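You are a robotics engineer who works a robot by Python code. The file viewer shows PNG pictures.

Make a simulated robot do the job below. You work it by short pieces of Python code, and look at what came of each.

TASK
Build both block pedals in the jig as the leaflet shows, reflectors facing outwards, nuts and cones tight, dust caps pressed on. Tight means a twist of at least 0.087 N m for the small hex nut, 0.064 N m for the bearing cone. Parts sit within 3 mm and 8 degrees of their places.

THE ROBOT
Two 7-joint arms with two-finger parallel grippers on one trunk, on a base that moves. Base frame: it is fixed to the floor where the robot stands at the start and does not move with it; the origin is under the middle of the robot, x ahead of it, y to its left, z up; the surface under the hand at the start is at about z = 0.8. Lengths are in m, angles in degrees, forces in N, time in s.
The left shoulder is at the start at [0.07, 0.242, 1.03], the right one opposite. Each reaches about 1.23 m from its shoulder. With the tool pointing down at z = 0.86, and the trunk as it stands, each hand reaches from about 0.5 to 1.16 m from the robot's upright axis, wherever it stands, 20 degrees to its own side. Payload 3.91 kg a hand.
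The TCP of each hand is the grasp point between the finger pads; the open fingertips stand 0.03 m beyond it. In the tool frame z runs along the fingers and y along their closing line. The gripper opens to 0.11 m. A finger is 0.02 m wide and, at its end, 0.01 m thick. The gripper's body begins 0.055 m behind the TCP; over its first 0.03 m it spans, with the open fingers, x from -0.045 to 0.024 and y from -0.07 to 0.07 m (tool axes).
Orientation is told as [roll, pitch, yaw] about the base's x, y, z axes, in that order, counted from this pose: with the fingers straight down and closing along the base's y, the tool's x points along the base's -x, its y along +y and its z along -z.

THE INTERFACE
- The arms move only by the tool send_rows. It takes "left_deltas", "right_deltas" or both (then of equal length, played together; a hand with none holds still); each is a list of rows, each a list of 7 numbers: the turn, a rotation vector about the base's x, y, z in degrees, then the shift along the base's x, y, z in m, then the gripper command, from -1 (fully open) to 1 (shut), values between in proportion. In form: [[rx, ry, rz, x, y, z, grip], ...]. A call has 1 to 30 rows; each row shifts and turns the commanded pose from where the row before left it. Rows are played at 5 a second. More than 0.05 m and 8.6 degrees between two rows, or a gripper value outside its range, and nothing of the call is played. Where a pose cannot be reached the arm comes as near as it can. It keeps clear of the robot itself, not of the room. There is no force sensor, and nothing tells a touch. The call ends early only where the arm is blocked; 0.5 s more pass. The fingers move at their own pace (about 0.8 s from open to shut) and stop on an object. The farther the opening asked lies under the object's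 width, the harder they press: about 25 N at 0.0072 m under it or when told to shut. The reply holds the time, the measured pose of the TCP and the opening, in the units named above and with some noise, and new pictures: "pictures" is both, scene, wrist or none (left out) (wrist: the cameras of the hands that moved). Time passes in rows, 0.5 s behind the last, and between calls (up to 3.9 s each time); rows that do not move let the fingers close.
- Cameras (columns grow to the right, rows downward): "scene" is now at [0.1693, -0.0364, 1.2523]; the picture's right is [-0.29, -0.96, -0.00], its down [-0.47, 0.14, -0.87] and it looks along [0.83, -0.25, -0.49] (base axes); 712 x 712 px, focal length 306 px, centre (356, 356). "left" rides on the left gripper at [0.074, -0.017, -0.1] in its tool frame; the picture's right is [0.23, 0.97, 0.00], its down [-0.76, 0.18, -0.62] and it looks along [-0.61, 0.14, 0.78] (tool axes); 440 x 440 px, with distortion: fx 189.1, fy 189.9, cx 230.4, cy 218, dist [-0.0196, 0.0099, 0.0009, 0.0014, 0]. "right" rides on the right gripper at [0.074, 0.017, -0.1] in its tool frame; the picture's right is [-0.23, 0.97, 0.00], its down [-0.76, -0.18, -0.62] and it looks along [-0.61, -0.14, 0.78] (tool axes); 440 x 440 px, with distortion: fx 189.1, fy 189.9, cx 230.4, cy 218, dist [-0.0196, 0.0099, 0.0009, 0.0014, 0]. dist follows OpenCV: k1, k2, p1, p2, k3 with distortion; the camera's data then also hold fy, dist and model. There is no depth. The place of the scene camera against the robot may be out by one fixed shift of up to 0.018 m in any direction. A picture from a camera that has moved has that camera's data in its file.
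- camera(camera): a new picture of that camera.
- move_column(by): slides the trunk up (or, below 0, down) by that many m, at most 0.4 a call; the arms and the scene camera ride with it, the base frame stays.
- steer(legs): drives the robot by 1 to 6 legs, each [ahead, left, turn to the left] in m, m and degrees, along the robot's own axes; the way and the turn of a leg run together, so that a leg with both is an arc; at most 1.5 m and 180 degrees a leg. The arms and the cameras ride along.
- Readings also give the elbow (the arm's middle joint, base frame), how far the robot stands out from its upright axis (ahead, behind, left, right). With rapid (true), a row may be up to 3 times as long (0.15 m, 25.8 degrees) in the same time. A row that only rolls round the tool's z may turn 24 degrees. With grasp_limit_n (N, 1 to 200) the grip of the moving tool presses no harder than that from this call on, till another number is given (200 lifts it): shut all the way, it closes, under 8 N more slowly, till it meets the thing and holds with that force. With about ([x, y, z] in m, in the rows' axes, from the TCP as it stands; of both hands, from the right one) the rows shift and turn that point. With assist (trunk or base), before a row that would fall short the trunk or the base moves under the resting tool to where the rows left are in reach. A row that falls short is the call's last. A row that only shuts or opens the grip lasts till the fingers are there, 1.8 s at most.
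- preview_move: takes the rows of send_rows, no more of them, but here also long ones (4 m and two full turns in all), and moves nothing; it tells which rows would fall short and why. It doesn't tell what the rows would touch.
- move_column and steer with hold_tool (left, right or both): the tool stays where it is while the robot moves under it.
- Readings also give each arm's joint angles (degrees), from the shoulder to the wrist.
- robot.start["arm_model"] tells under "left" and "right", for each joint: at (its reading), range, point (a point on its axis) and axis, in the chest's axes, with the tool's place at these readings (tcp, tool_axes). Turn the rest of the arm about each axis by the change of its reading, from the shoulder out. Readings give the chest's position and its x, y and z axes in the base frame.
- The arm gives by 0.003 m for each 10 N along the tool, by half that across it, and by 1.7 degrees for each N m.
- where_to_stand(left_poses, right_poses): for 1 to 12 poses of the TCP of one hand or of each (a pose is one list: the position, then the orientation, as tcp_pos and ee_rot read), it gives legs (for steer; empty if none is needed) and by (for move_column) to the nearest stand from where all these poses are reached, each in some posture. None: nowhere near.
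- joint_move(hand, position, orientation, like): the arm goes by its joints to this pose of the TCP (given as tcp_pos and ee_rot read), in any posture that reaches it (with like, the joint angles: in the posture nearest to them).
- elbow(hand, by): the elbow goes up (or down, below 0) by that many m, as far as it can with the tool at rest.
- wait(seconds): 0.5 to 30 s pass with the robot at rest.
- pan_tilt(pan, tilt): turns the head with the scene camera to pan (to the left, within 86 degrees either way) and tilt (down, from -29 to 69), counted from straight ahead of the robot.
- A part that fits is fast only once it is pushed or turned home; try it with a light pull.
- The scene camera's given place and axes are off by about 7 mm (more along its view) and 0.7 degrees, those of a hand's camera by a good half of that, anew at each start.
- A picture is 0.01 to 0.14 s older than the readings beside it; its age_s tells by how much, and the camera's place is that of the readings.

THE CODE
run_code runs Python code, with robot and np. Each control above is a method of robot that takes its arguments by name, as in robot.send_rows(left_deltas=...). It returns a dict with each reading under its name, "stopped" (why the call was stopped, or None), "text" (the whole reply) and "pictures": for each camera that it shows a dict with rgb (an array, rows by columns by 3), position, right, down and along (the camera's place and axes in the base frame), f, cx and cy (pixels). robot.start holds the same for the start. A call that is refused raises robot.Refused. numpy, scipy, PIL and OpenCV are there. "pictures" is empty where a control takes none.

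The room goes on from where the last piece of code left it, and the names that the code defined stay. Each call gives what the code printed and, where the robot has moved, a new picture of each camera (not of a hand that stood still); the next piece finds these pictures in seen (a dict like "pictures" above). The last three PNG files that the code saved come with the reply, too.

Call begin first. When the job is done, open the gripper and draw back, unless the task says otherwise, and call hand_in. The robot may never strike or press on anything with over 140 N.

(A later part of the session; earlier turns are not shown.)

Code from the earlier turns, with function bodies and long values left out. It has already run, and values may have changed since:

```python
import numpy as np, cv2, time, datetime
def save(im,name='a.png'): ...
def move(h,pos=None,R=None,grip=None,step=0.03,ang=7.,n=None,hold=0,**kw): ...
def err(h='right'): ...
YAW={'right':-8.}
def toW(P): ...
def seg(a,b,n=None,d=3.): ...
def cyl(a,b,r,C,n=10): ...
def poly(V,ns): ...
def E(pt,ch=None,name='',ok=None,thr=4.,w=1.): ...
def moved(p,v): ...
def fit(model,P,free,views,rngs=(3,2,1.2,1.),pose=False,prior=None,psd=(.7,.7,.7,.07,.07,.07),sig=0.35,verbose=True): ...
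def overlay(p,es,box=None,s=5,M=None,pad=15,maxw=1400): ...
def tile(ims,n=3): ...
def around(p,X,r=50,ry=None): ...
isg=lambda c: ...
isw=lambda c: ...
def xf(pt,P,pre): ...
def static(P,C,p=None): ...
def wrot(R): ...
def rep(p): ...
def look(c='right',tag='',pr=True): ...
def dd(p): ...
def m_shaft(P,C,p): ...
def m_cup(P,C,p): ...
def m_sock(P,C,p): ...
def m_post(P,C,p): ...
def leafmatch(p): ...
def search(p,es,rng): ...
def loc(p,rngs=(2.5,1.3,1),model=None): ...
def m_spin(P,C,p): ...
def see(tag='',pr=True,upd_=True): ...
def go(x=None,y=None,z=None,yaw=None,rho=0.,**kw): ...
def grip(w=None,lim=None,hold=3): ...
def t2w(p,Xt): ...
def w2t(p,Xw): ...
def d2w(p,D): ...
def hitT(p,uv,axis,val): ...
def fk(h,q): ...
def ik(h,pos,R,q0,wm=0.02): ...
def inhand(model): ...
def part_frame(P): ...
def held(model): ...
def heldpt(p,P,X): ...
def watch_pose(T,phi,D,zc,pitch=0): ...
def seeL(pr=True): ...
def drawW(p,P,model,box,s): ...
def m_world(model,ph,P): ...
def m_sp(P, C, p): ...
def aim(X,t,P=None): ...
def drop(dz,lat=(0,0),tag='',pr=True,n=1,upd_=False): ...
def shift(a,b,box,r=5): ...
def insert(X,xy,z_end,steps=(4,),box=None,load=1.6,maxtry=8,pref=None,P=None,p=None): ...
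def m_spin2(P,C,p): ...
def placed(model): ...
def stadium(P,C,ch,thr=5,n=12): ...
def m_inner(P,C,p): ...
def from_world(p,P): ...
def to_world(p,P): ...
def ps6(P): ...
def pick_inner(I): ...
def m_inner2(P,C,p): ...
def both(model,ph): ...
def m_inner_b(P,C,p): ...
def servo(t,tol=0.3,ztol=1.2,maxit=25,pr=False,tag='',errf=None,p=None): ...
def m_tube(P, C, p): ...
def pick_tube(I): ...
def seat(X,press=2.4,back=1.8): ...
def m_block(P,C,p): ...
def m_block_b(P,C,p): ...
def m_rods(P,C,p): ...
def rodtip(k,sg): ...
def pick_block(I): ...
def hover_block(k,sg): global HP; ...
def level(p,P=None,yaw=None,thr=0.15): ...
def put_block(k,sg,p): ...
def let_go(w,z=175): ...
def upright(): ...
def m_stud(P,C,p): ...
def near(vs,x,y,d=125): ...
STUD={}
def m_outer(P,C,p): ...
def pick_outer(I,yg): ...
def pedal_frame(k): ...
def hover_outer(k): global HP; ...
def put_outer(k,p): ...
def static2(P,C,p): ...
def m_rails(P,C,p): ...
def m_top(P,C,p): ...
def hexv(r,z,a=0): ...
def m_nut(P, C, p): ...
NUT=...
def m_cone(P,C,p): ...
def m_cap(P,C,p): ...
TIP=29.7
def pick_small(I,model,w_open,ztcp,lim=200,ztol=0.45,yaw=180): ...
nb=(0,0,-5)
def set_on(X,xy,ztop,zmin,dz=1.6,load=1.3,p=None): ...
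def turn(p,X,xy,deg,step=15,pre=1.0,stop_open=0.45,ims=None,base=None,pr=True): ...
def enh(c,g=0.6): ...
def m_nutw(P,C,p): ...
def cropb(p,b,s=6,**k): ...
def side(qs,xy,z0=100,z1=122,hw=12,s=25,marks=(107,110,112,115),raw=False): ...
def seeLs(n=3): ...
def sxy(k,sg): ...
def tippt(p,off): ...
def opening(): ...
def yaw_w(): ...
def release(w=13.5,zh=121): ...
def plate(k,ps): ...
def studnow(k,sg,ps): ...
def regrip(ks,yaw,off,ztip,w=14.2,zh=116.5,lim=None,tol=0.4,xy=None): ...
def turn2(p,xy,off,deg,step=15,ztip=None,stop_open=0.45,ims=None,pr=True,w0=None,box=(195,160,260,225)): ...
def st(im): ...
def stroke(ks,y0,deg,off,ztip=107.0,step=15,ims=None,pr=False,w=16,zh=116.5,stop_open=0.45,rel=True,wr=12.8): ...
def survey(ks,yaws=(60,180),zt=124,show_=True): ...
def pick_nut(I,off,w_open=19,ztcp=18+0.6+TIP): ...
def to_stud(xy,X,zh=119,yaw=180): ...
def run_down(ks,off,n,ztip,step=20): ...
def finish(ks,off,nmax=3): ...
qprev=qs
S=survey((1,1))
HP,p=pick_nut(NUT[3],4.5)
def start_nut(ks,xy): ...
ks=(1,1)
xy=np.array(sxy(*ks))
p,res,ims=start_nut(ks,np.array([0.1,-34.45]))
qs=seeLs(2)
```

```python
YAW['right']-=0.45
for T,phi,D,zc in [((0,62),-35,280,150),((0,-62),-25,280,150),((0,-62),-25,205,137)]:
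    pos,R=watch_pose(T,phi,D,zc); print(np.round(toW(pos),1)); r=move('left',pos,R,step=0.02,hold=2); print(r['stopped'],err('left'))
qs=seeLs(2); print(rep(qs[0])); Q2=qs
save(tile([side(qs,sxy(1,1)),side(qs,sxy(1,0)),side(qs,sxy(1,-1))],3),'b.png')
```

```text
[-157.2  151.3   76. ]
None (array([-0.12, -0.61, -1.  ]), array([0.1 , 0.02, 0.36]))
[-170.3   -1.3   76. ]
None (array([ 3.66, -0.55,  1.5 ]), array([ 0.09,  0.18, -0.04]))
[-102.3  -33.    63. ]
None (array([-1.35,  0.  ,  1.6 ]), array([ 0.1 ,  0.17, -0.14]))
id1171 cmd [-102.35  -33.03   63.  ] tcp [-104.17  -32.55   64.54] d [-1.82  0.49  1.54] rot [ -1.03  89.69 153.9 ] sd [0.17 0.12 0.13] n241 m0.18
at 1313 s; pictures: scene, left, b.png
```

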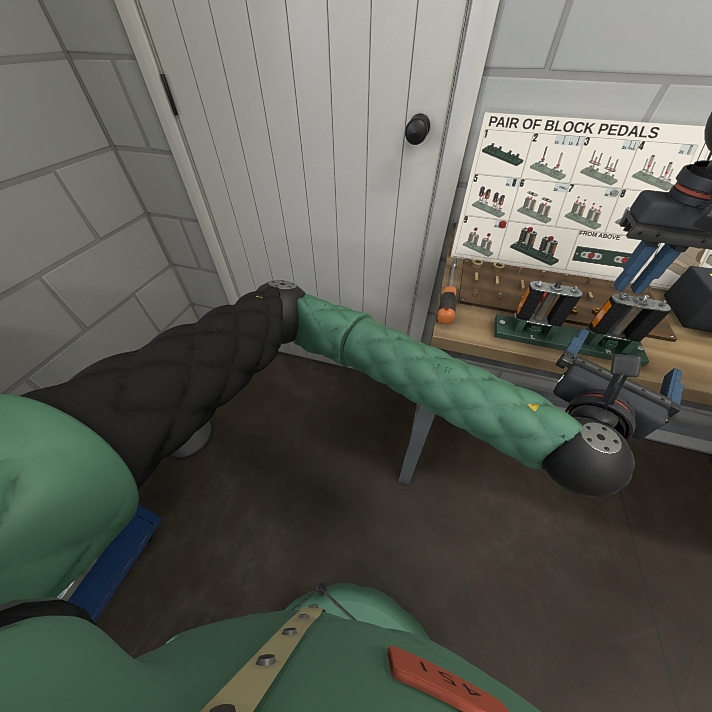

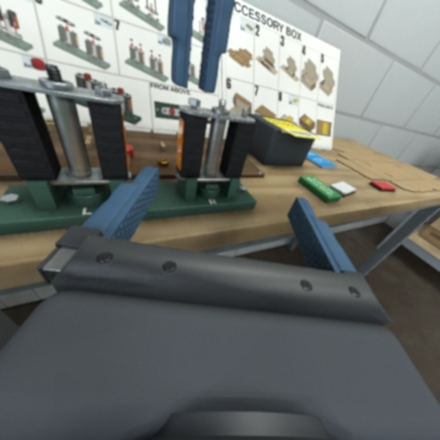

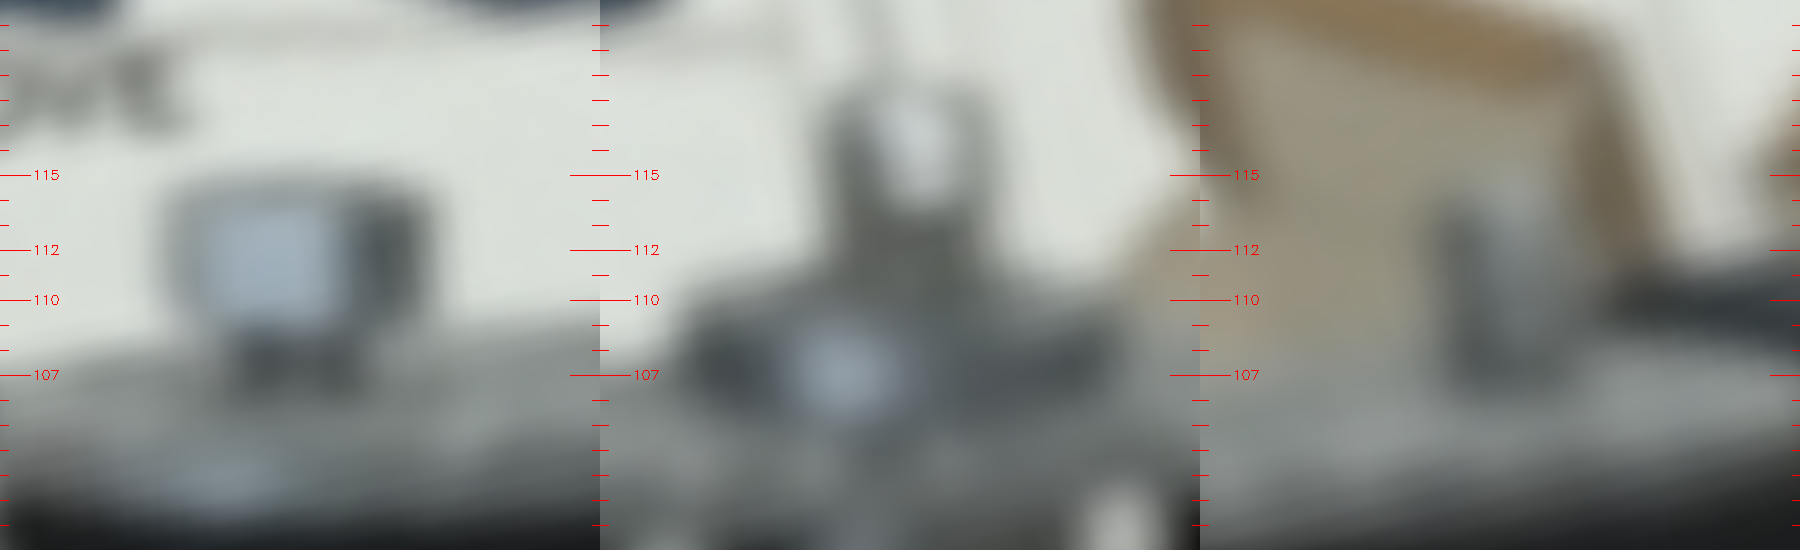

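```python
def stroke(ks,y0,deg,off,ztip=107.0,step=15,ims=None,pr=False,w=16,zh=116.5,stop_open=0.45,rel=True,wr=12.8):
    xy=np.array(sxy(*ks)); p,ok=regrip(ks,y0,off,ztip+.2,w=w,zh=zh,tol=0.7)
    if not ok: return p,None,None
    zt=min(ztip,tippt(p,off)[2]-0.2)
    p,res,log=turn2(p,xy,off,deg,step=step,ztip=max(zt,106.5),ims=ims,pr=pr,stop_open=stop_open)
    if not pr: print('open',log[:,5].round(1),'z %.1f..%.1f'%(log[:,3].min(),log[:,3].max()),'lat max %.1f'%np.hypot(log[:,1]-xy[0],log[:,2]-xy[1]).max(),'yawlag',log[:,6].mean().round(2),'end yaw',log[-1,0].round(1))
    if not res and rel: release(wr,zh+1)
    return p,res,log
p,res,ims,n=run_down(ks,4.5,5,107.8); print(n,res)
if res is False: go(z=123+TIP,hold=1)
qs=seeLs(2)
save(tile([side(Q2,xy),side(qs,xy)],2),'b.png')
```

```text
stud now [ 0.52 -0.1 ]
servo it 1 err [-0.19 -0.67  0.01] id1174 cmd [ -1.13 -37.08 148.92] tcp [ -1.66 -30.64 146.2 ] d [-0.53  6.44 -2.72] rot [ -0.17  -0.2  119.83] sd [0.14 0.11 0.14] n309 m0.08
down at [  0.38 -35.63 107.22] lag -0.48
opening 9.4
open [9.4 9.4 9.4 9.4 9.4 9.4] z 107.0..108.0 lat max 0.8 yawlag 0.06 end yaw 0.0
opening 13.5
stud now [ 0.25 -1.09]
servo it 1 err [0.11 0.57 0.33] id1186 cmd [ -1.3  -39.52 148.92] tcp [ -2.12 -32.7  145.88] d [-0.82  6.81 -3.04] rot [  0.21  -0.03 120.12] sd [0.14 0.11 0.14] n315 m0.09
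down at [  0.49 -36.16 107.07] lag -0.04
opening 9.4
open [9.4 9.3 9.3 9.3 9.3 9.3] z 106.8..107.2 lat max 0.8 yawlag -0.01 end yaw 0.0
opening 13.1
stud now [ 0.29 -1.02]
servo it 3 err [-0.17 -0.39 -0.12] id1200 cmd [ -2.23 -38.63 148.7 ] tcp [ -1.86 -31.73 146.33] d [ 0.38  6.9  -2.38] rot [  0.03  -0.08 119.99] sd [0.14 0.12 0.15] n314 m0.10
down at [ -0.38 -35.75 108.04] lag 0.37
opening 9.2
open [9.2 9.2 9.2 9.2 9.2 9.2] z 107.9..108.2 lat max 1.0 yawlag -0.04 end yaw 0.0
opening 13.4
stud now [ 0.26 -0.9 ]
servo it 0 err [ 0.27 -0.42 -0.83] id1212 cmd [ -2.43 -37.56 148.84] tcp [ -2.32 -31.59 147.03] d [ 0.1   5.97 -1.81] rot [  0.02  -0.1  119.9 ] sd [0.14 0.11 0.14] n314 m0.08
down at [  1.26 -34.01 107.96] lag -0.15
opening 9.2
open [9.2 9.2 9.2 9.2 9.2 9.2] z 107.8..108.2 lat max 0.9 yawlag -0.07 end yaw 0.0
opening 13.4
stud now [ 0.13 -0.02]
servo it 2 err [-0.03  0.12 -0.46] id1225 cmd [ -2.67 -38.17 148.7 ] tcp [ -2.11 -31.26 146.67] d [ 0.56  6.9  -2.03] rot [  0.05  -0.15 119.74] sd [0.14 0.11 0.15] n310 m0.09
down at [  0.98 -33.88 108.57] lag 0.28
opening 9.4
open [9.4 9.4 9.4 9.4 9.4 9.4] z 108.2..108.4 lat max 1.1 yawlag -0.15 end yaw 0.0
opening 13.2
5 False
at 1392 s; pictures: scene, left, b.png
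```

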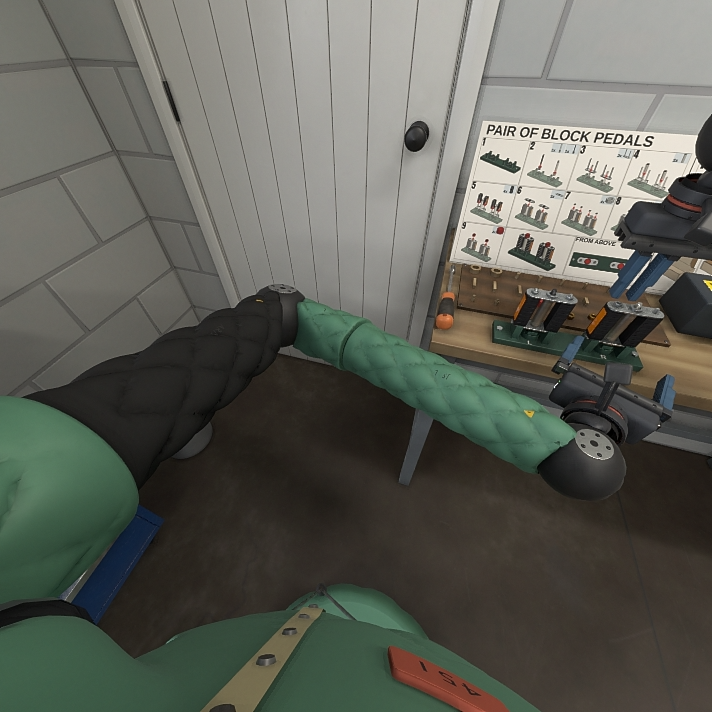

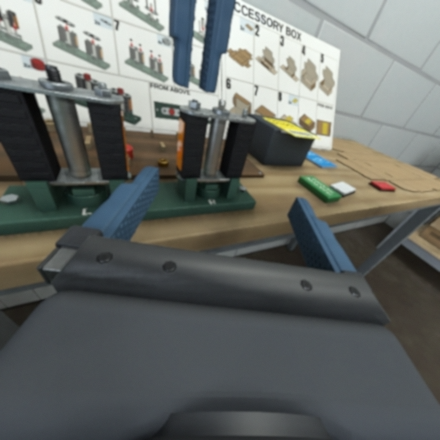

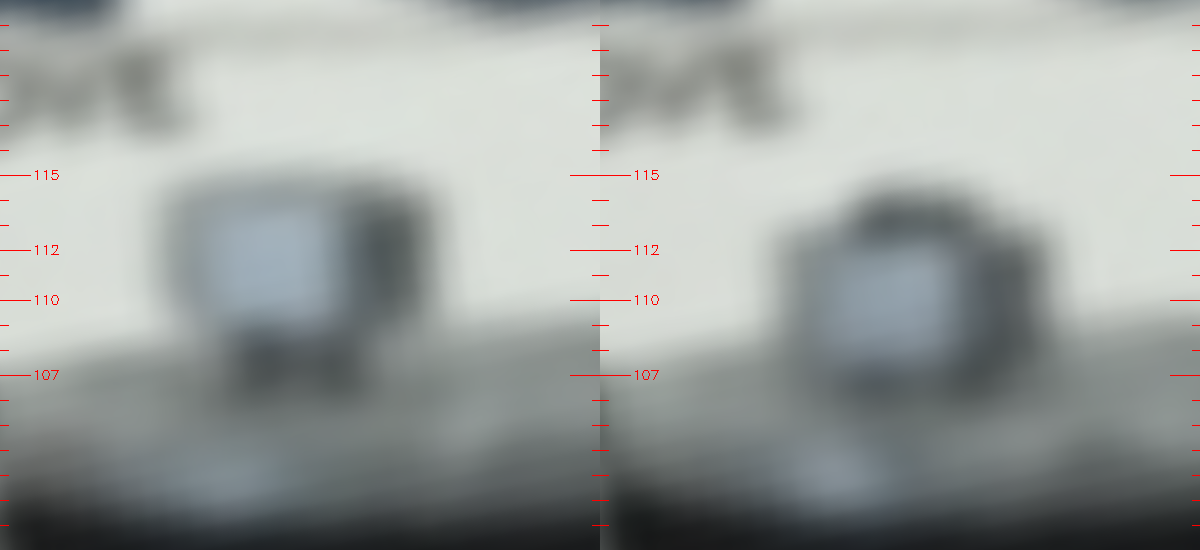

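```python
qprev=qs
p,res,ims,n=run_down(ks,4.5,5,107.1); print(n,res)
if res is False: go(z=123+TIP,hold=1)
qs=seeLs(2)
save(tile([side(qprev,xy),side(qs,xy)],2),'b.png')
```

```text
stud now [ 0.4  -1.14]
servo it 0 err [-0.54 -0.21 -0.59] id1238 cmd [ -3.13 -39.2  148.43] tcp [ -1.52 -32.1  146.79] d [ 1.61  7.1  -1.64] rot [ -0.3   -0.03 119.73] sd [0.14 0.11 0.14] n318 m0.09
down at [ -0.25 -36.68 107.49] lag 0.09
opening 9.2
open [9.2 9.2 9.2 9.2 9.2 9.2] z 107.1..107.3 lat max 0.8 yawlag -0.22 end yaw 0.0
opening 13.0
stud now [ 0.39 -1.19]
servo it 2 err [ 0.12 -0.29  0.05] id1251 cmd [ -3.51 -40.12 149.76] tcp [ -1.9  -32.01 146.17] d [ 1.61  8.12 -3.59] rot [  0.21  -0.23 119.5 ] sd [0.14 0.12 0.15] n310 m0.10
down at [  1.86 -36.4  107.1 ] lag 0.03
opening 9.4
open [9.4 9.4 9.4 9.4 8.9 9.4] z 107.1..107.5 lat max 1.2 yawlag -0.27 end yaw 0.0
opening 13.2
stud now [ 0.36 -0.57]
servo it 0 err [ 0.39 -0.12 -0.91] id1262 cmd [ -4.46 -37.94 149.26] tcp [ -2.26 -31.56 147.12] d [ 2.2   6.38 -2.14] rot [  0.14  -0.18 119.71] sd [0.14 0.11 0.15] n315 m0.10
down at [  0.43 -34.94 106.2 ] lag 0.06
opening 9.0
open [9.  9.1 9.1 9.1 9.1 9.1] z 106.0..107.1 lat max 0.7 yawlag -0.25 end yaw 0.0
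opening 13.3
stud now [ 0.09 -0.18]
servo it 3 err [-0.15  0.04  0.83] id1277 cmd [ -5.49 -38.4  147.96] tcp [ -1.93 -31.29 145.39] d [ 3.56  7.11 -2.57] rot [  0.21  -0.18 119.36] sd [0.14 0.11 0.15] n310 m0.09
down at [  0.18 -35.08 106.98] lag -0.30
opening 9.4
open [9.4 9.4 9.4 9.4 9.4 9.4] z 106.8..107.3 lat max 1.0 yawlag -0.42 end yaw 0.0
opening 12.3
stud now [-0.09 -0.04]
servo it 1 err [ 0.2   0.41 -0.9 ] id1289 cmd [ -5.55 -38.37 149.61] tcp [ -2.68 -31.61 147.1 ] d [ 2.87  6.76 -2.51] rot [ -0.22  -0.11 119.59] sd [0.14 0.12 0.15] n310 m0.10
down at [  0.65 -34.84 106.81] lag -0.06
opening 9.4
open [9.4 9.4 9.4 9.4 9.4 9.4] z 107.0..107.4 lat max 0.7 yawlag -0.37 end yaw 0.0
opening 13.3
5 False
at 1468 s; pictures: scene, b.png
```

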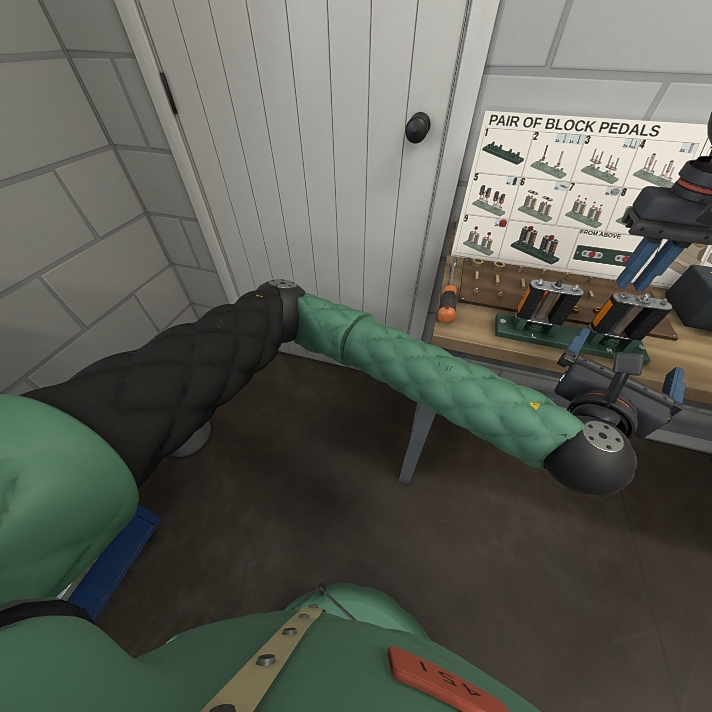

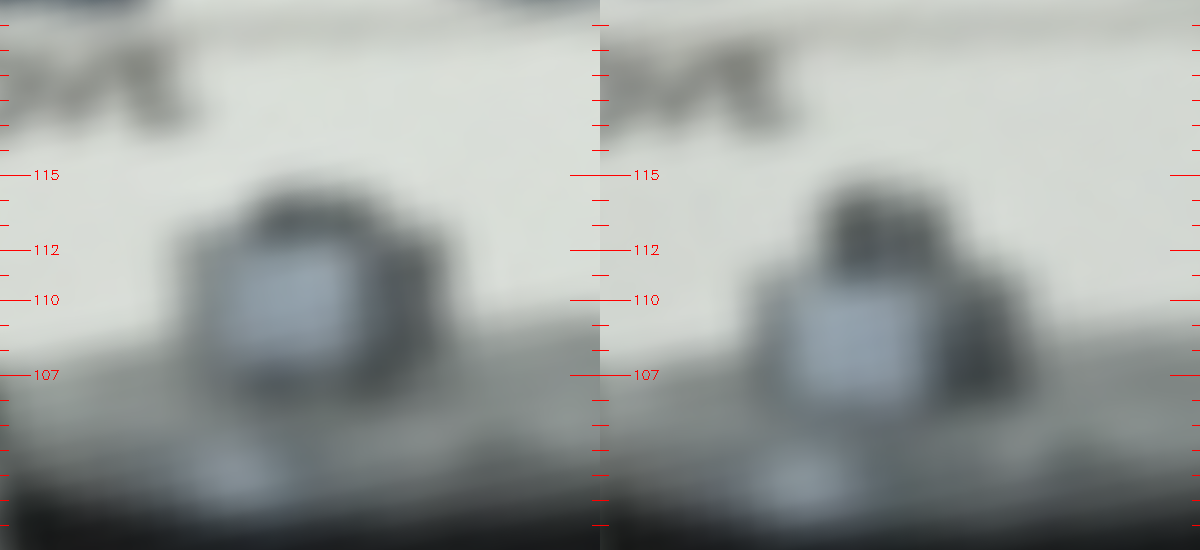

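```python
YAW['right']-=0.4
qprev=qs
p,res,ims=finish(ks,4.5)
if res: release(13.5,123)
qs=seeLs(2)
save(tile([side(qprev,xy),side(qs,xy)],2),'b.png')
if ims: save(tile(ims,6),'c.png')
```

```text
stud now [0.02 0.16]
servo it 1 err [ 0.15 -0.18 -0.24] id1303 cmd [ -6.56 -39.25 149.38] tcp [ -2.57 -30.83 146.44] d [ 3.99  8.43 -2.93] rot [ -0.23  -0.07 119.86] sd [0.14 0.12 0.15] n305 m0.09
down at [ -0.17 -35.1  107.23] lag 0.77
opening 9.1
open [9.1 9.1 9.1 9.1 9.1 9.1 9.1 9.1 9.1 9.1 9.1 9.4] z 107.1..107.5 lat max 0.8 yawlag 0.19 end yaw 0.0
opening 12.9
 yawlag [ 0.3 -0.1 -0.   0.4  0.2  0.2  0.2  0.4  0.2  0.3  0.4 -0.1]
stud now [ 0.27 -1.07]
servo it 1 err [-0.45  0.14 -0.69] id1321 cmd [ -6.23 -40.13 150.1 ] tcp [ -1.58 -32.26 146.89] d [ 4.65  7.87 -3.21] rot [  0.12  -0.01 119.99] sd [0.14 0.11 0.14] n316 m0.09
down at [  0.4  -35.85 106.8 ] lag 0.08
opening 9.3
RESISTS
open [ 9.3  9.3  9.3  9.3  9.4  9.3  9.7 10.1] z 106.5..107.0 lat max 1.0 yawlag 0.3 end yaw 40.0
 yawlag [0.1 0.3 0.3 0.3 0.4 0.3 0.5 0.3]
yaw   35.0 e  0.11 -0.08 z 106.78 lag  0.36 open 10.2 yawlag  0.29
RESISTS
opening 13.2
at 1502 s; pictures: scene, right, b.png, c.png
```

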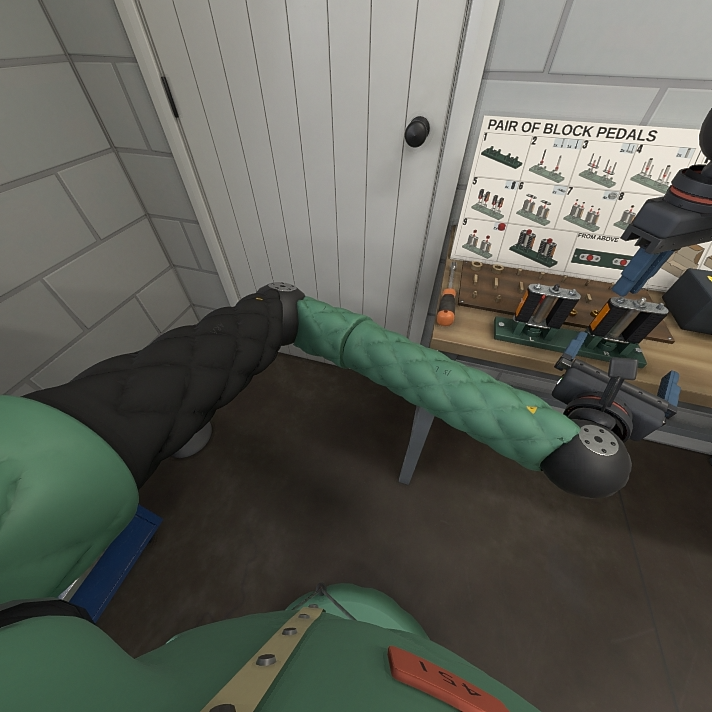

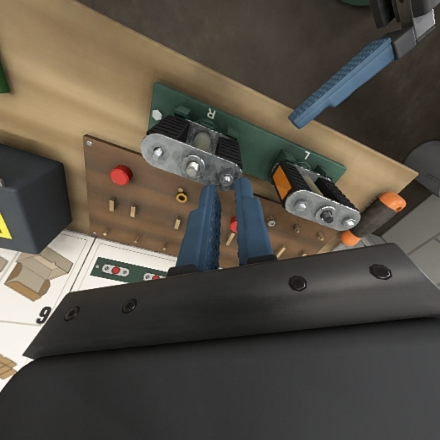

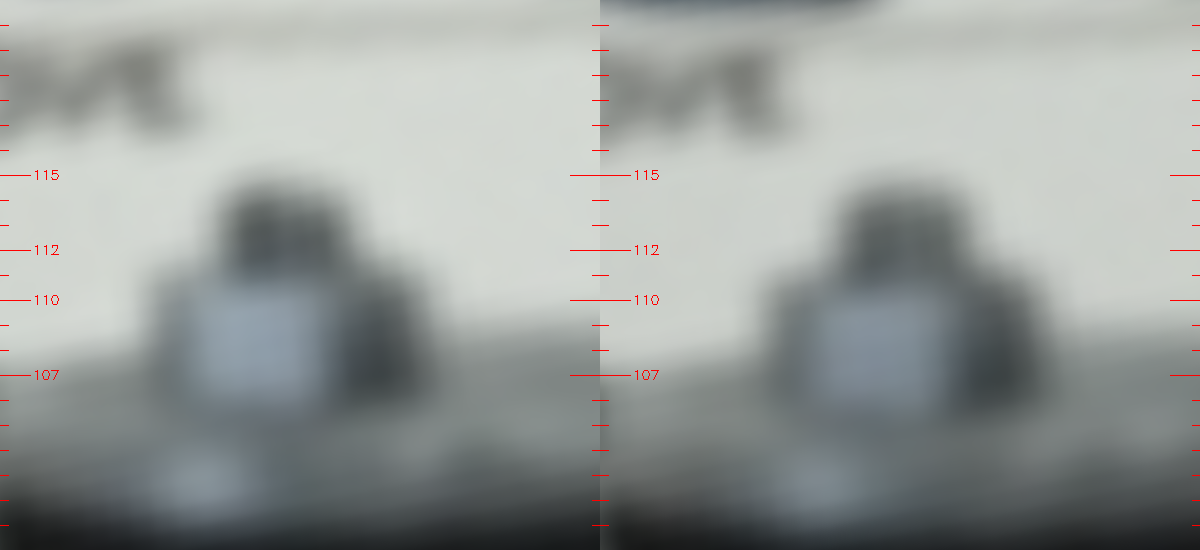

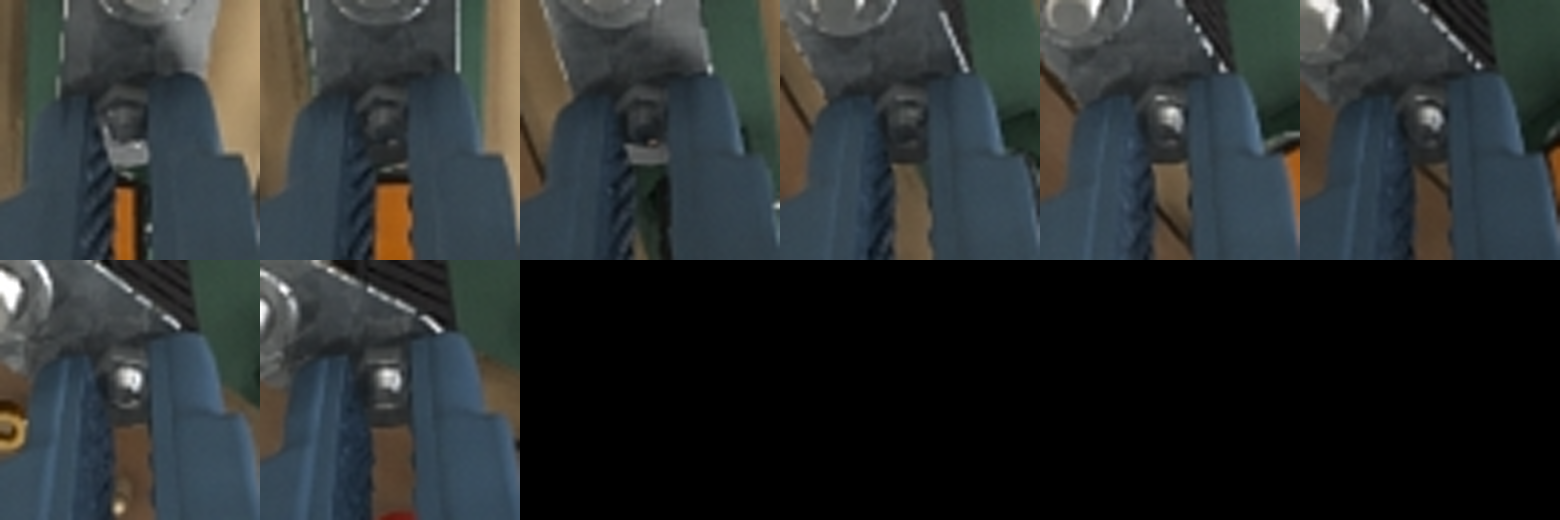

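```python
go(z=128+TIP,hold=0)
S=survey((1,-1)); print(S['x'],S['y'])
HP,p=pick_nut(NUT[2],-4.5)
```

```text
id1337 cmd [ -1.18 -92.27 156.78] tcp [  2.96 -84.22 152.44] d [ 4.14  8.05 -4.35] rot [-0.01 -0.04 60.08] sd [0.12 0.14 0.15] n336 m0.10
id1338 cmd [-10.3  -97.18 157.29] tcp [ -4.13 -88.76 154.31] d [ 6.18  8.42 -2.98] rot [   0.14   -0.1  -179.74] sd [0.17 0.15 0.15] n241 m0.14
x=-0.20(0.09) y=-88.99(0.10) | n [27] med 0.12
x=-0.51(0.17) y=-88.42(0.09) | n [28] med 0.25
x=-0.12(0.07) y=-88.68(0.07) t=113.94(0.20) | n [28, 28] med 0.22
by plate [array([ -0.75, -89.23]), array([ -0.35, -88.73])]
-0.12055140355436769 -88.67737325958308
servo it 1 err [-0.44  0.15  0.36] id1340 cmd [83.64 63.82 72.53] tcp [90.08 71.49 67.94] d [ 6.44  7.66 -4.58] rot [  -0.02   -0.08 -179.84] sd [0.07 0.07 0.06] n220 m0.12
x=85.01(0.09) y=72.05(0.10) rz=-1.26(3.10) | n [37] med 0.13
servo it 10 err [-0.52 -0.02 -0.11] id1351 cmd [83.91 65.13 51.17] tcp [90.03 71.77 48.41] d [ 6.12  6.64 -2.76] rot [   0.04   -0.13 -179.83] sd [0.06 0.06 0.07] n170 m0.11
opening 9.3
id1352 cmd [83.91 65.13 51.17] tcp [89.85 71.61 48.6 ] d [ 5.94  6.49 -2.57] rot [  -0.05   -0.23 -179.82] sd [0.06 0.06 0.08] n175 m0.12
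from pick [  4.74  -0.42 -25.63   0.36  -0.08 178.56]
id1353 cmd [83.91 65.13 73.33] tcp [89.29 71.56 69.47] d [ 5.38  6.43 -3.86] rot [  -0.12   -0.17 -179.83] sd [0.06 0.07 0.06] n216 m0.11
9.299999999999999
at 1524 s; pictures: scene, right, s.png, k.png
```

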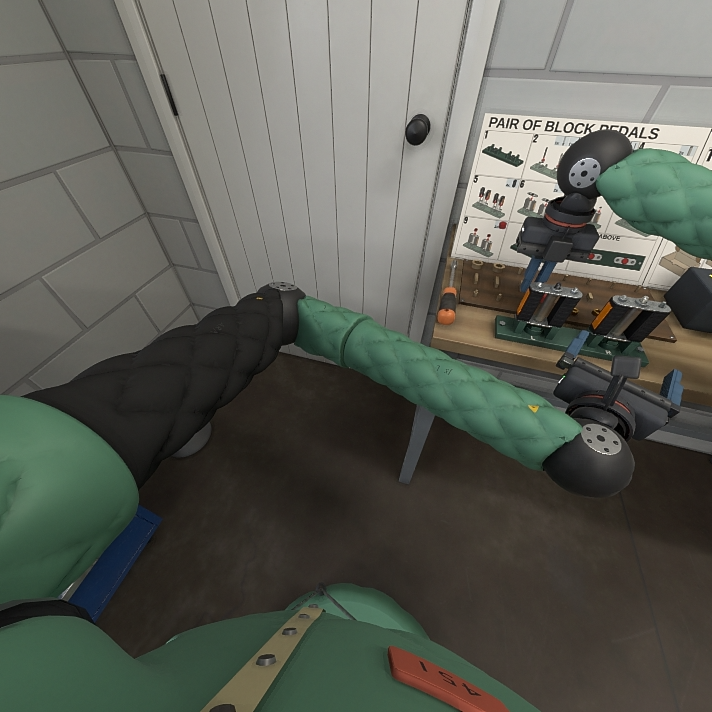

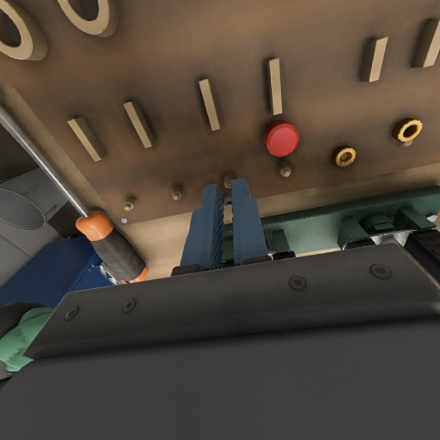

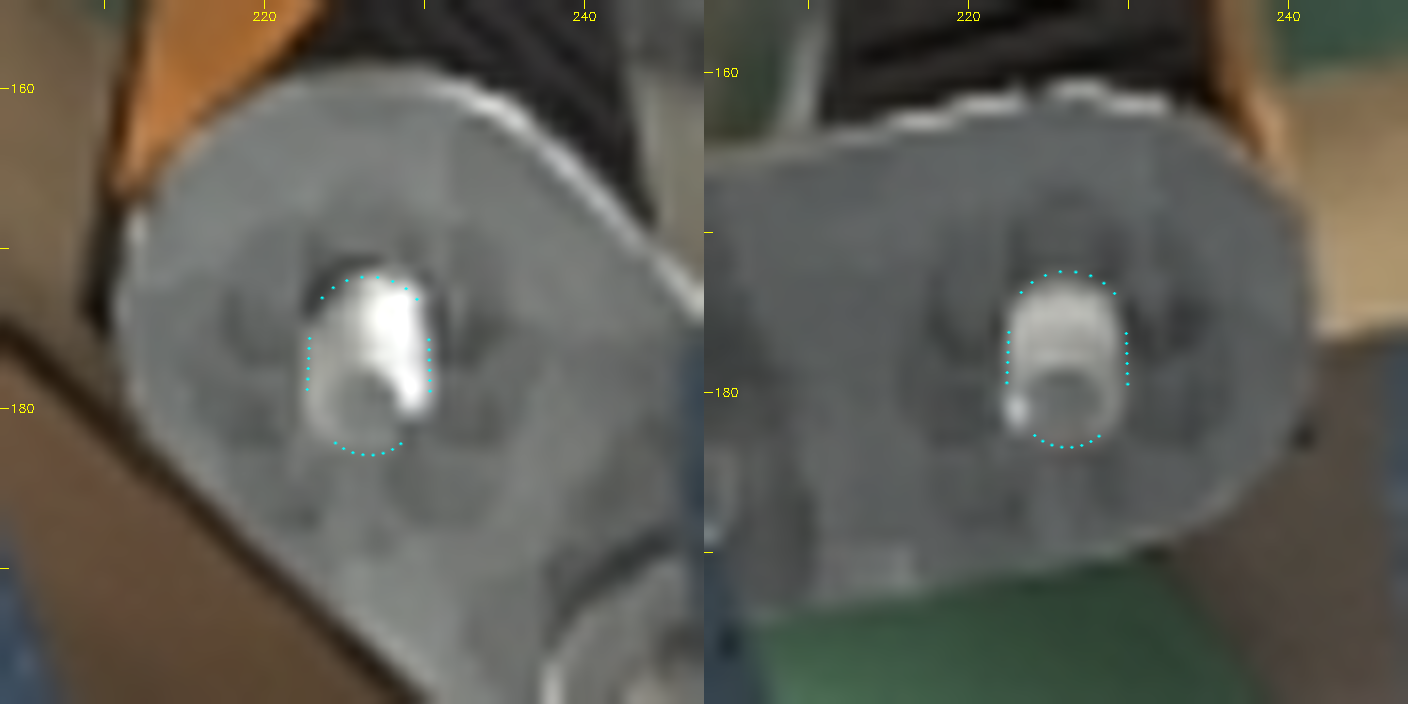

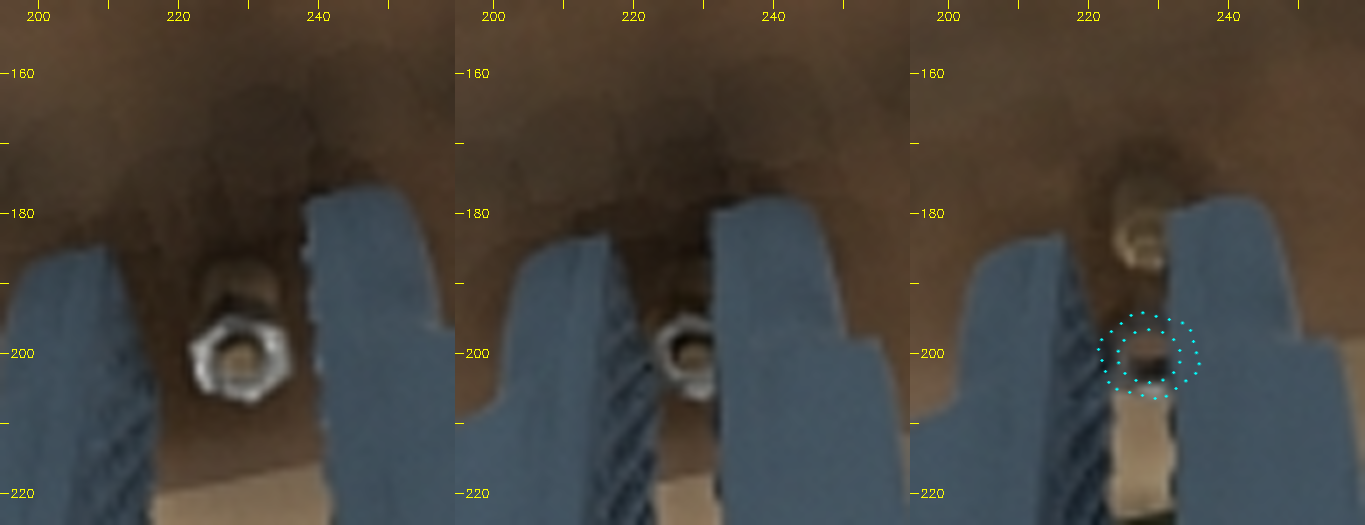

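```python
ks=(1,-1); STUD[ks].update(x=-0.2,y=-88.8); xy=np.array(sxy(*ks))
p,res,ims=start_nut(ks,np.array([-0.3,-88.55]))
qs=seeLs(2); Q3=qs
save(tile([side(qs,xy),tile(ims,4)[::2,::2]],2),'b.png')
```

```text
id1354 cmd [ -1.19 -95.07 152.99] tcp [  5.78 -87.19 148.12] d [ 6.97  7.88 -4.87] rot [  -0.04   -0.29 -179.83] sd [0.16 0.14 0.13] n261 m0.14
servo it 5 err [-0.05 -0.24  0.19] id1359 cmd [ -0.9  -95.26 150.06] tcp [  4.64 -88.66 145.61] d [ 5.55  6.6  -4.45] rot [  -0.02   -0.28 -179.83] sd [0.16 0.13 0.13] n249 m0.12
   at [ -0.25 -88.31 115.01] lag -0.46 open 0.0093
   at [ -0.31 -88.69 112.16] lag -0.11 open 0.0093
   at [ -0.31 -88.97 109.89] lag -0.76 open 0.0093
   at [  0.09 -88.24 109.68] lag 0.62 open 0.0093
   at [ -0.26 -88.15 109.57] lag 2.12 open 0.0093
yaw  165.0 e -0.07  0.51 z 110.20 lag  1.53 open 9.3 yawlag  0.23
yaw  150.0 e -0.23  0.57 z 110.29 lag  1.31 open 9.3 yawlag  0.25
yaw  135.0 e -0.36  0.38 z 110.14 lag  1.27 open 9.3 yawlag  0.29
yaw  120.0 e -0.60 -0.23 z 110.16 lag  1.34 open 9.3 yawlag  0.20
yaw  105.0 e  0.16 -0.57 z 109.84 lag  1.08 open 9.3 yawlag -0.15
yaw   90.0 e  0.03 -0.21 z 109.72 lag  0.92 open 9.3 yawlag -0.15
yaw   75.0 e -0.12 -0.24 z 109.58 lag  0.65 open 9.3 yawlag  0.16
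yaw   60.0 e -0.21  0.22 z 109.41 lag  0.32 open 9.3 yawlag  0.02
yaw   45.0 e -0.75  0.42 z 109.75 lag  0.42 open 9.3 yawlag  0.18
yaw   30.0 e -0.42  0.12 z 109.88 lag  0.46 open 9.3 yawlag  0.15
yaw   15.0 e  0.29  0.08 z 109.78 lag  0.33 open 9.3 yawlag  0.04
yaw    0.0 e  0.37  0.08 z 109.76 lag  0.22 open 9.3 yawlag  0.21
opening 13.2
at 1544 s; pictures: scene, right, b.png
```

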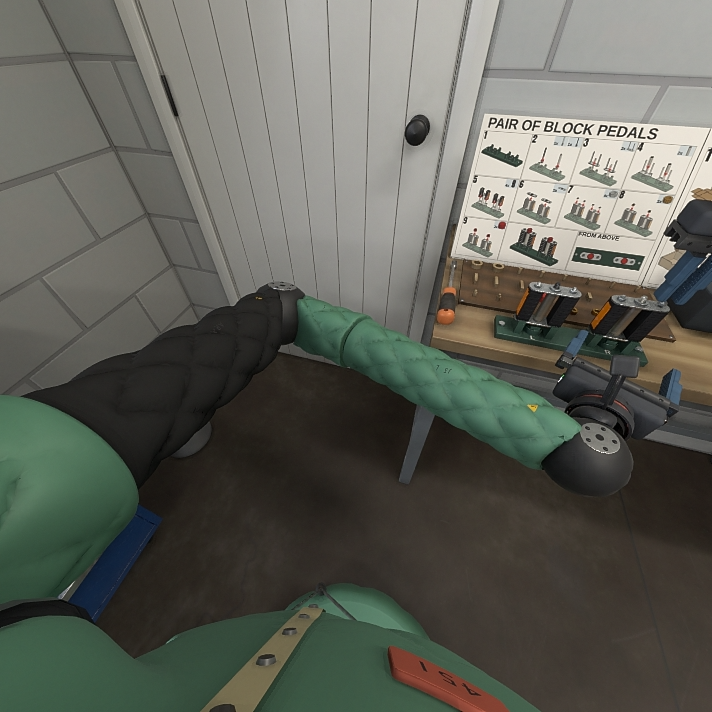

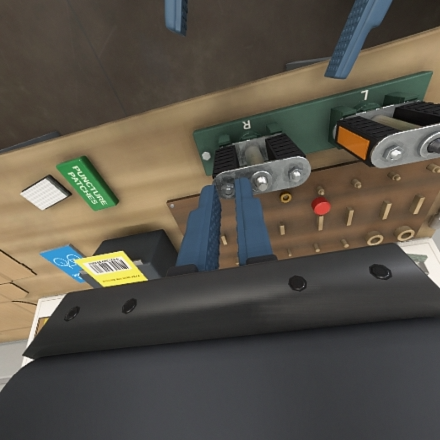

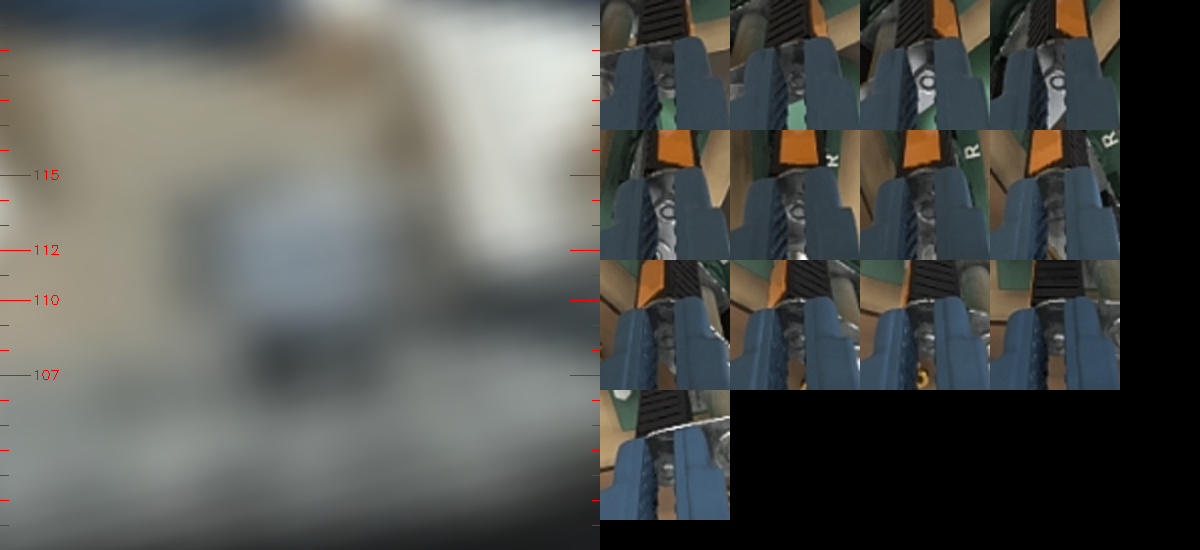

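```python
p,res,ims,n=run_down(ks,-4.5,5,107.8); print(n,res)
if res is False: go(z=123+TIP,hold=1)
qs=seeLs(2)
save(tile([side(Q3,xy),side(qs,xy)],2),'b.png')
```

```text
stud now [ 0.34 -0.52]
servo it 1 err [0.29 0.04 0.29] id1379 cmd [  -2.09 -100.86  151.11] tcp [  1.92 -93.27 145.92] d [ 4.01  7.59 -5.19] rot [  0.37   0.14 119.86] sd [0.14 0.11 0.14] n331 m0.11
down at [  1.08 -89.19 107.86] lag 0.36
opening 9.1
open [9.1 9.1 9.1 9.1 9.3 9.3] z 107.1..107.9 lat max 0.9 yawlag 0.01 end yaw 0.0
opening 13.4
stud now [ 0.05 -1.02]
servo it 1 err [ 0.63 -0.23 -0.28] id1391 cmd [  -3.   -102.07  151.7 ] tcp [  1.2  -93.54 146.5 ] d [ 4.2   8.53 -5.21] rot [  0.19   0.16 119.85] sd [0.14 0.11 0.15] n327 m0.10
down at [  0.1  -89.96 108.19] lag -0.19
opening 9.2
open [9.2 9.2 9.2 9.2 9.2 9.2] z 107.7..108.2 lat max 0.9 yawlag -0.13 end yaw 0.0
opening 13.1
stud now [-0.04 -0.45]
servo it 2 err [ 0.58 -0.37 -0.85] id1404 cmd [  -2.4  -102.38  151.39] tcp [  1.08 -93.02 147.05] d [ 3.48  9.37 -4.34] rot [ -0.12  -0.07 119.84] sd [0.14 0.11 0.14] n333 m0.11
down at [ -0.48 -88.69 107.31] lag -1.29
opening 9.0
open [9. 9. 9. 9. 9. 9.] z 107.2..108.4 lat max 0.7 yawlag -0.18 end yaw 0.0
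opening 12.3
stud now [-0.21 -0.57]
servo it 1 err [-0.33 -0.18 -0.13] id1416 cmd [  -2.2  -102.8   150.81] tcp [  2.05 -93.35 146.31] d [ 4.25  9.45 -4.51] rot [  0.28  -0.32 119.66] sd [0.14 0.11 0.14] n330 m0.11
down at [ -0.99 -89.3  107.79] lag 0.44
opening 9.2
open [9.2 9.2 8.8 8.8 8.8 8.8] z 107.3..107.8 lat max 1.2 yawlag -0.26 end yaw 0.0
opening 12.1
stud now [0.08 0.17]
servo it 0 err [ 0.15  0.22 -0.79] id1428 cmd [  -1.4  -102.17  150.76] tcp [  1.67 -92.96 146.98] d [ 3.07  9.21 -3.77] rot [ -0.01  -0.04 119.77] sd [0.14 0.11 0.14] n332 m0.11
down at [ -0.4  -89.13 107.98] lag 1.20
opening 9.5
open [9.5 9.5 9.5 9.5 9.5 9.5] z 106.5..107.0 lat max 1.0 yawlag -0.25 end yaw 0.0
opening 13.6
5 False
at 1622 s; pictures: scene, b.png
```

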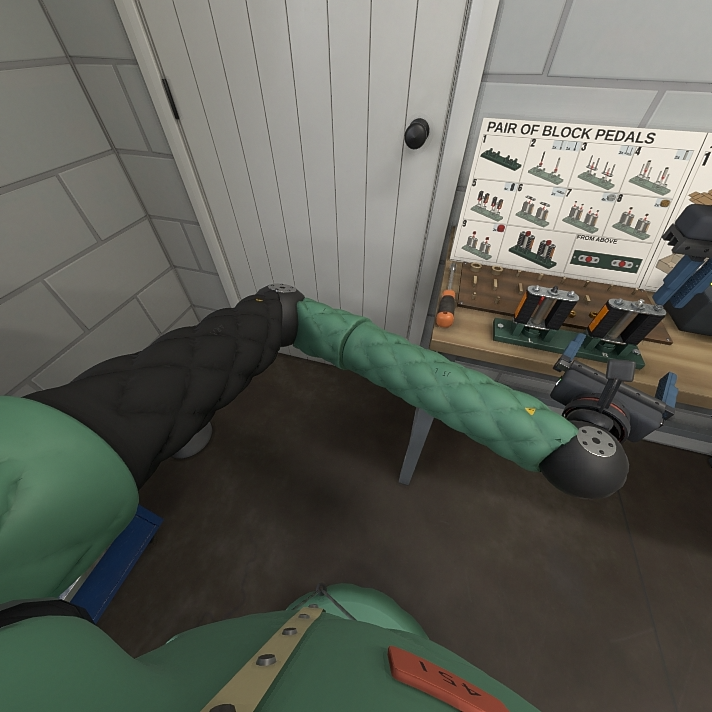

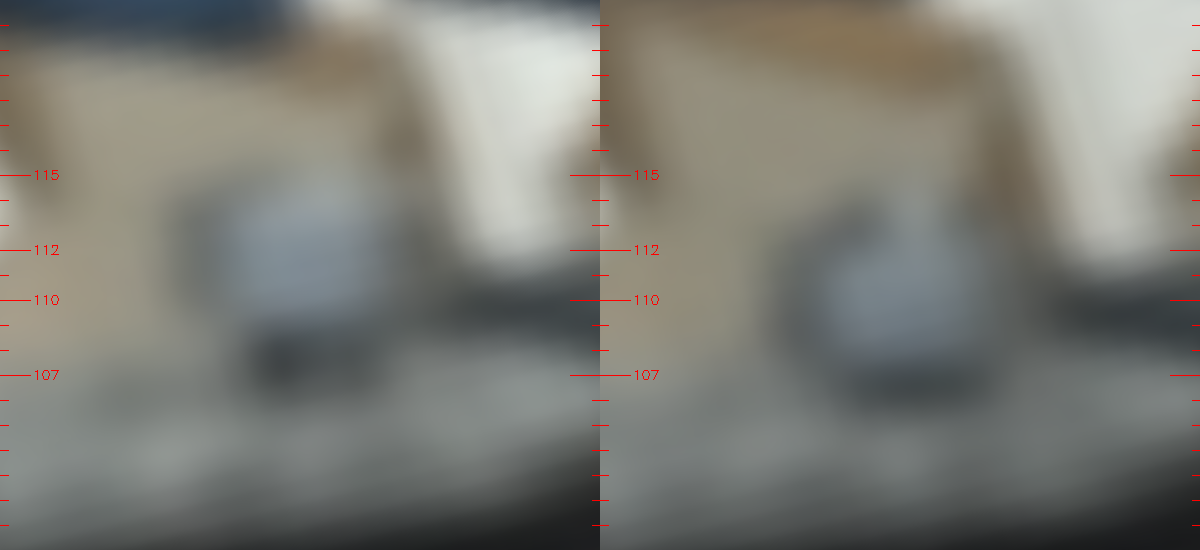

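```python
YAW['right']-=0.3; qprev=qs
p,res,ims,n=run_down(ks,-4.5,5,107.1); print(n,res)
if res is False: go(z=123+TIP,hold=1)
qs=seeLs(2)
save(tile([side(qprev,xy),side(qs,xy)],2),'b.png')
```

```text
stud now [-0.33 -0.65]
servo it 2 err [-0.29  0.1  -0.65] id1444 cmd [  -2.24 -103.41  150.97] tcp [  1.69 -93.68 146.85] d [ 3.93  9.73 -4.13] rot [ -0.06  -0.08 119.93] sd [0.14 0.11 0.15] n324 m0.11
down at [ -0.72 -89.62 107.02] lag -0.68
opening 9.4
open [9.4 9.4 9.4 9.4 9.4 9.4] z 106.9..107.9 lat max 1.6 yawlag 0.14 end yaw 0.0
opening 12.2
stud now [-0.48 -0.09]
servo it 1 err [-0.23 -0.52 -0.45] id1456 cmd [  -2.39 -102.74  149.93] tcp [  1.63 -92.43 146.64] d [ 4.01 10.31 -3.29] rot [  0.19  -0.1  120.15] sd [0.14 0.11 0.14] n328 m0.10
down at [ -1.03 -89.29 106.9 ] lag 0.17
opening 9.3
open [9. 9. 9. 9. 9. 9.] z 106.3..107.2 lat max 0.4 yawlag -0.03 end yaw 0.0
opening 13.1
stud now [ 0.24 -0.46]
servo it 1 err [-0.31 -0.09  0.57] id1468 cmd [  -0.55 -103.46  149.15] tcp [  2.3  -93.34 145.62] d [ 2.85 10.12 -3.54] rot [ -0.06  -0.16 119.8 ] sd [0.14 0.11 0.14] n331 m0.12
down at [  0.48 -89.03 107.74] lag 0.21
opening 9.1
open [9.1 9.1 9.1 9.1 9.1 9.2] z 106.6..107.3 lat max 1.2 yawlag -0.12 end yaw 0.0
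opening 13.3
stud now [-0.49 -0.35]
servo it 2 err [-0.37  0.16 -0.3 ] id1481 cmd [  -1.68 -103.9   149.45] tcp [  1.54 -93.39 146.5 ] d [ 3.21 10.51 -2.95] rot [ -0.14   0.07 119.87] sd [0.14 0.11 0.14] n325 m0.12
down at [ -0.88 -90.32 107.39] lag 0.07
opening 9.5
open [9.5 9.5 9.5 9.5 9.5 9.5] z 107.1..107.4 lat max 1.1 yawlag -0.24 end yaw 0.0
opening 13.2
stud now [ 0.67 -0.38]
servo it 1 err [-0.36 -0.25  0.69] id1493 cmd [  -0.45 -105.04  148.55] tcp [  2.89 -93.07 145.49] d [ 3.34 11.97 -3.06] rot [  0.15  -0.22 119.81] sd [0.14 0.11 0.14] n330 m0.10
down at [ -0.21 -89.38 107.51] lag 0.13
opening 9.4
open [9.4 9.4 9.4 9.4 9.4 9.2] z 106.3..106.7 lat max 0.7 yawlag -0.27 end yaw 0.0
opening 13.3
5 False
at 1701 s; pictures: scene, left, b.png
```

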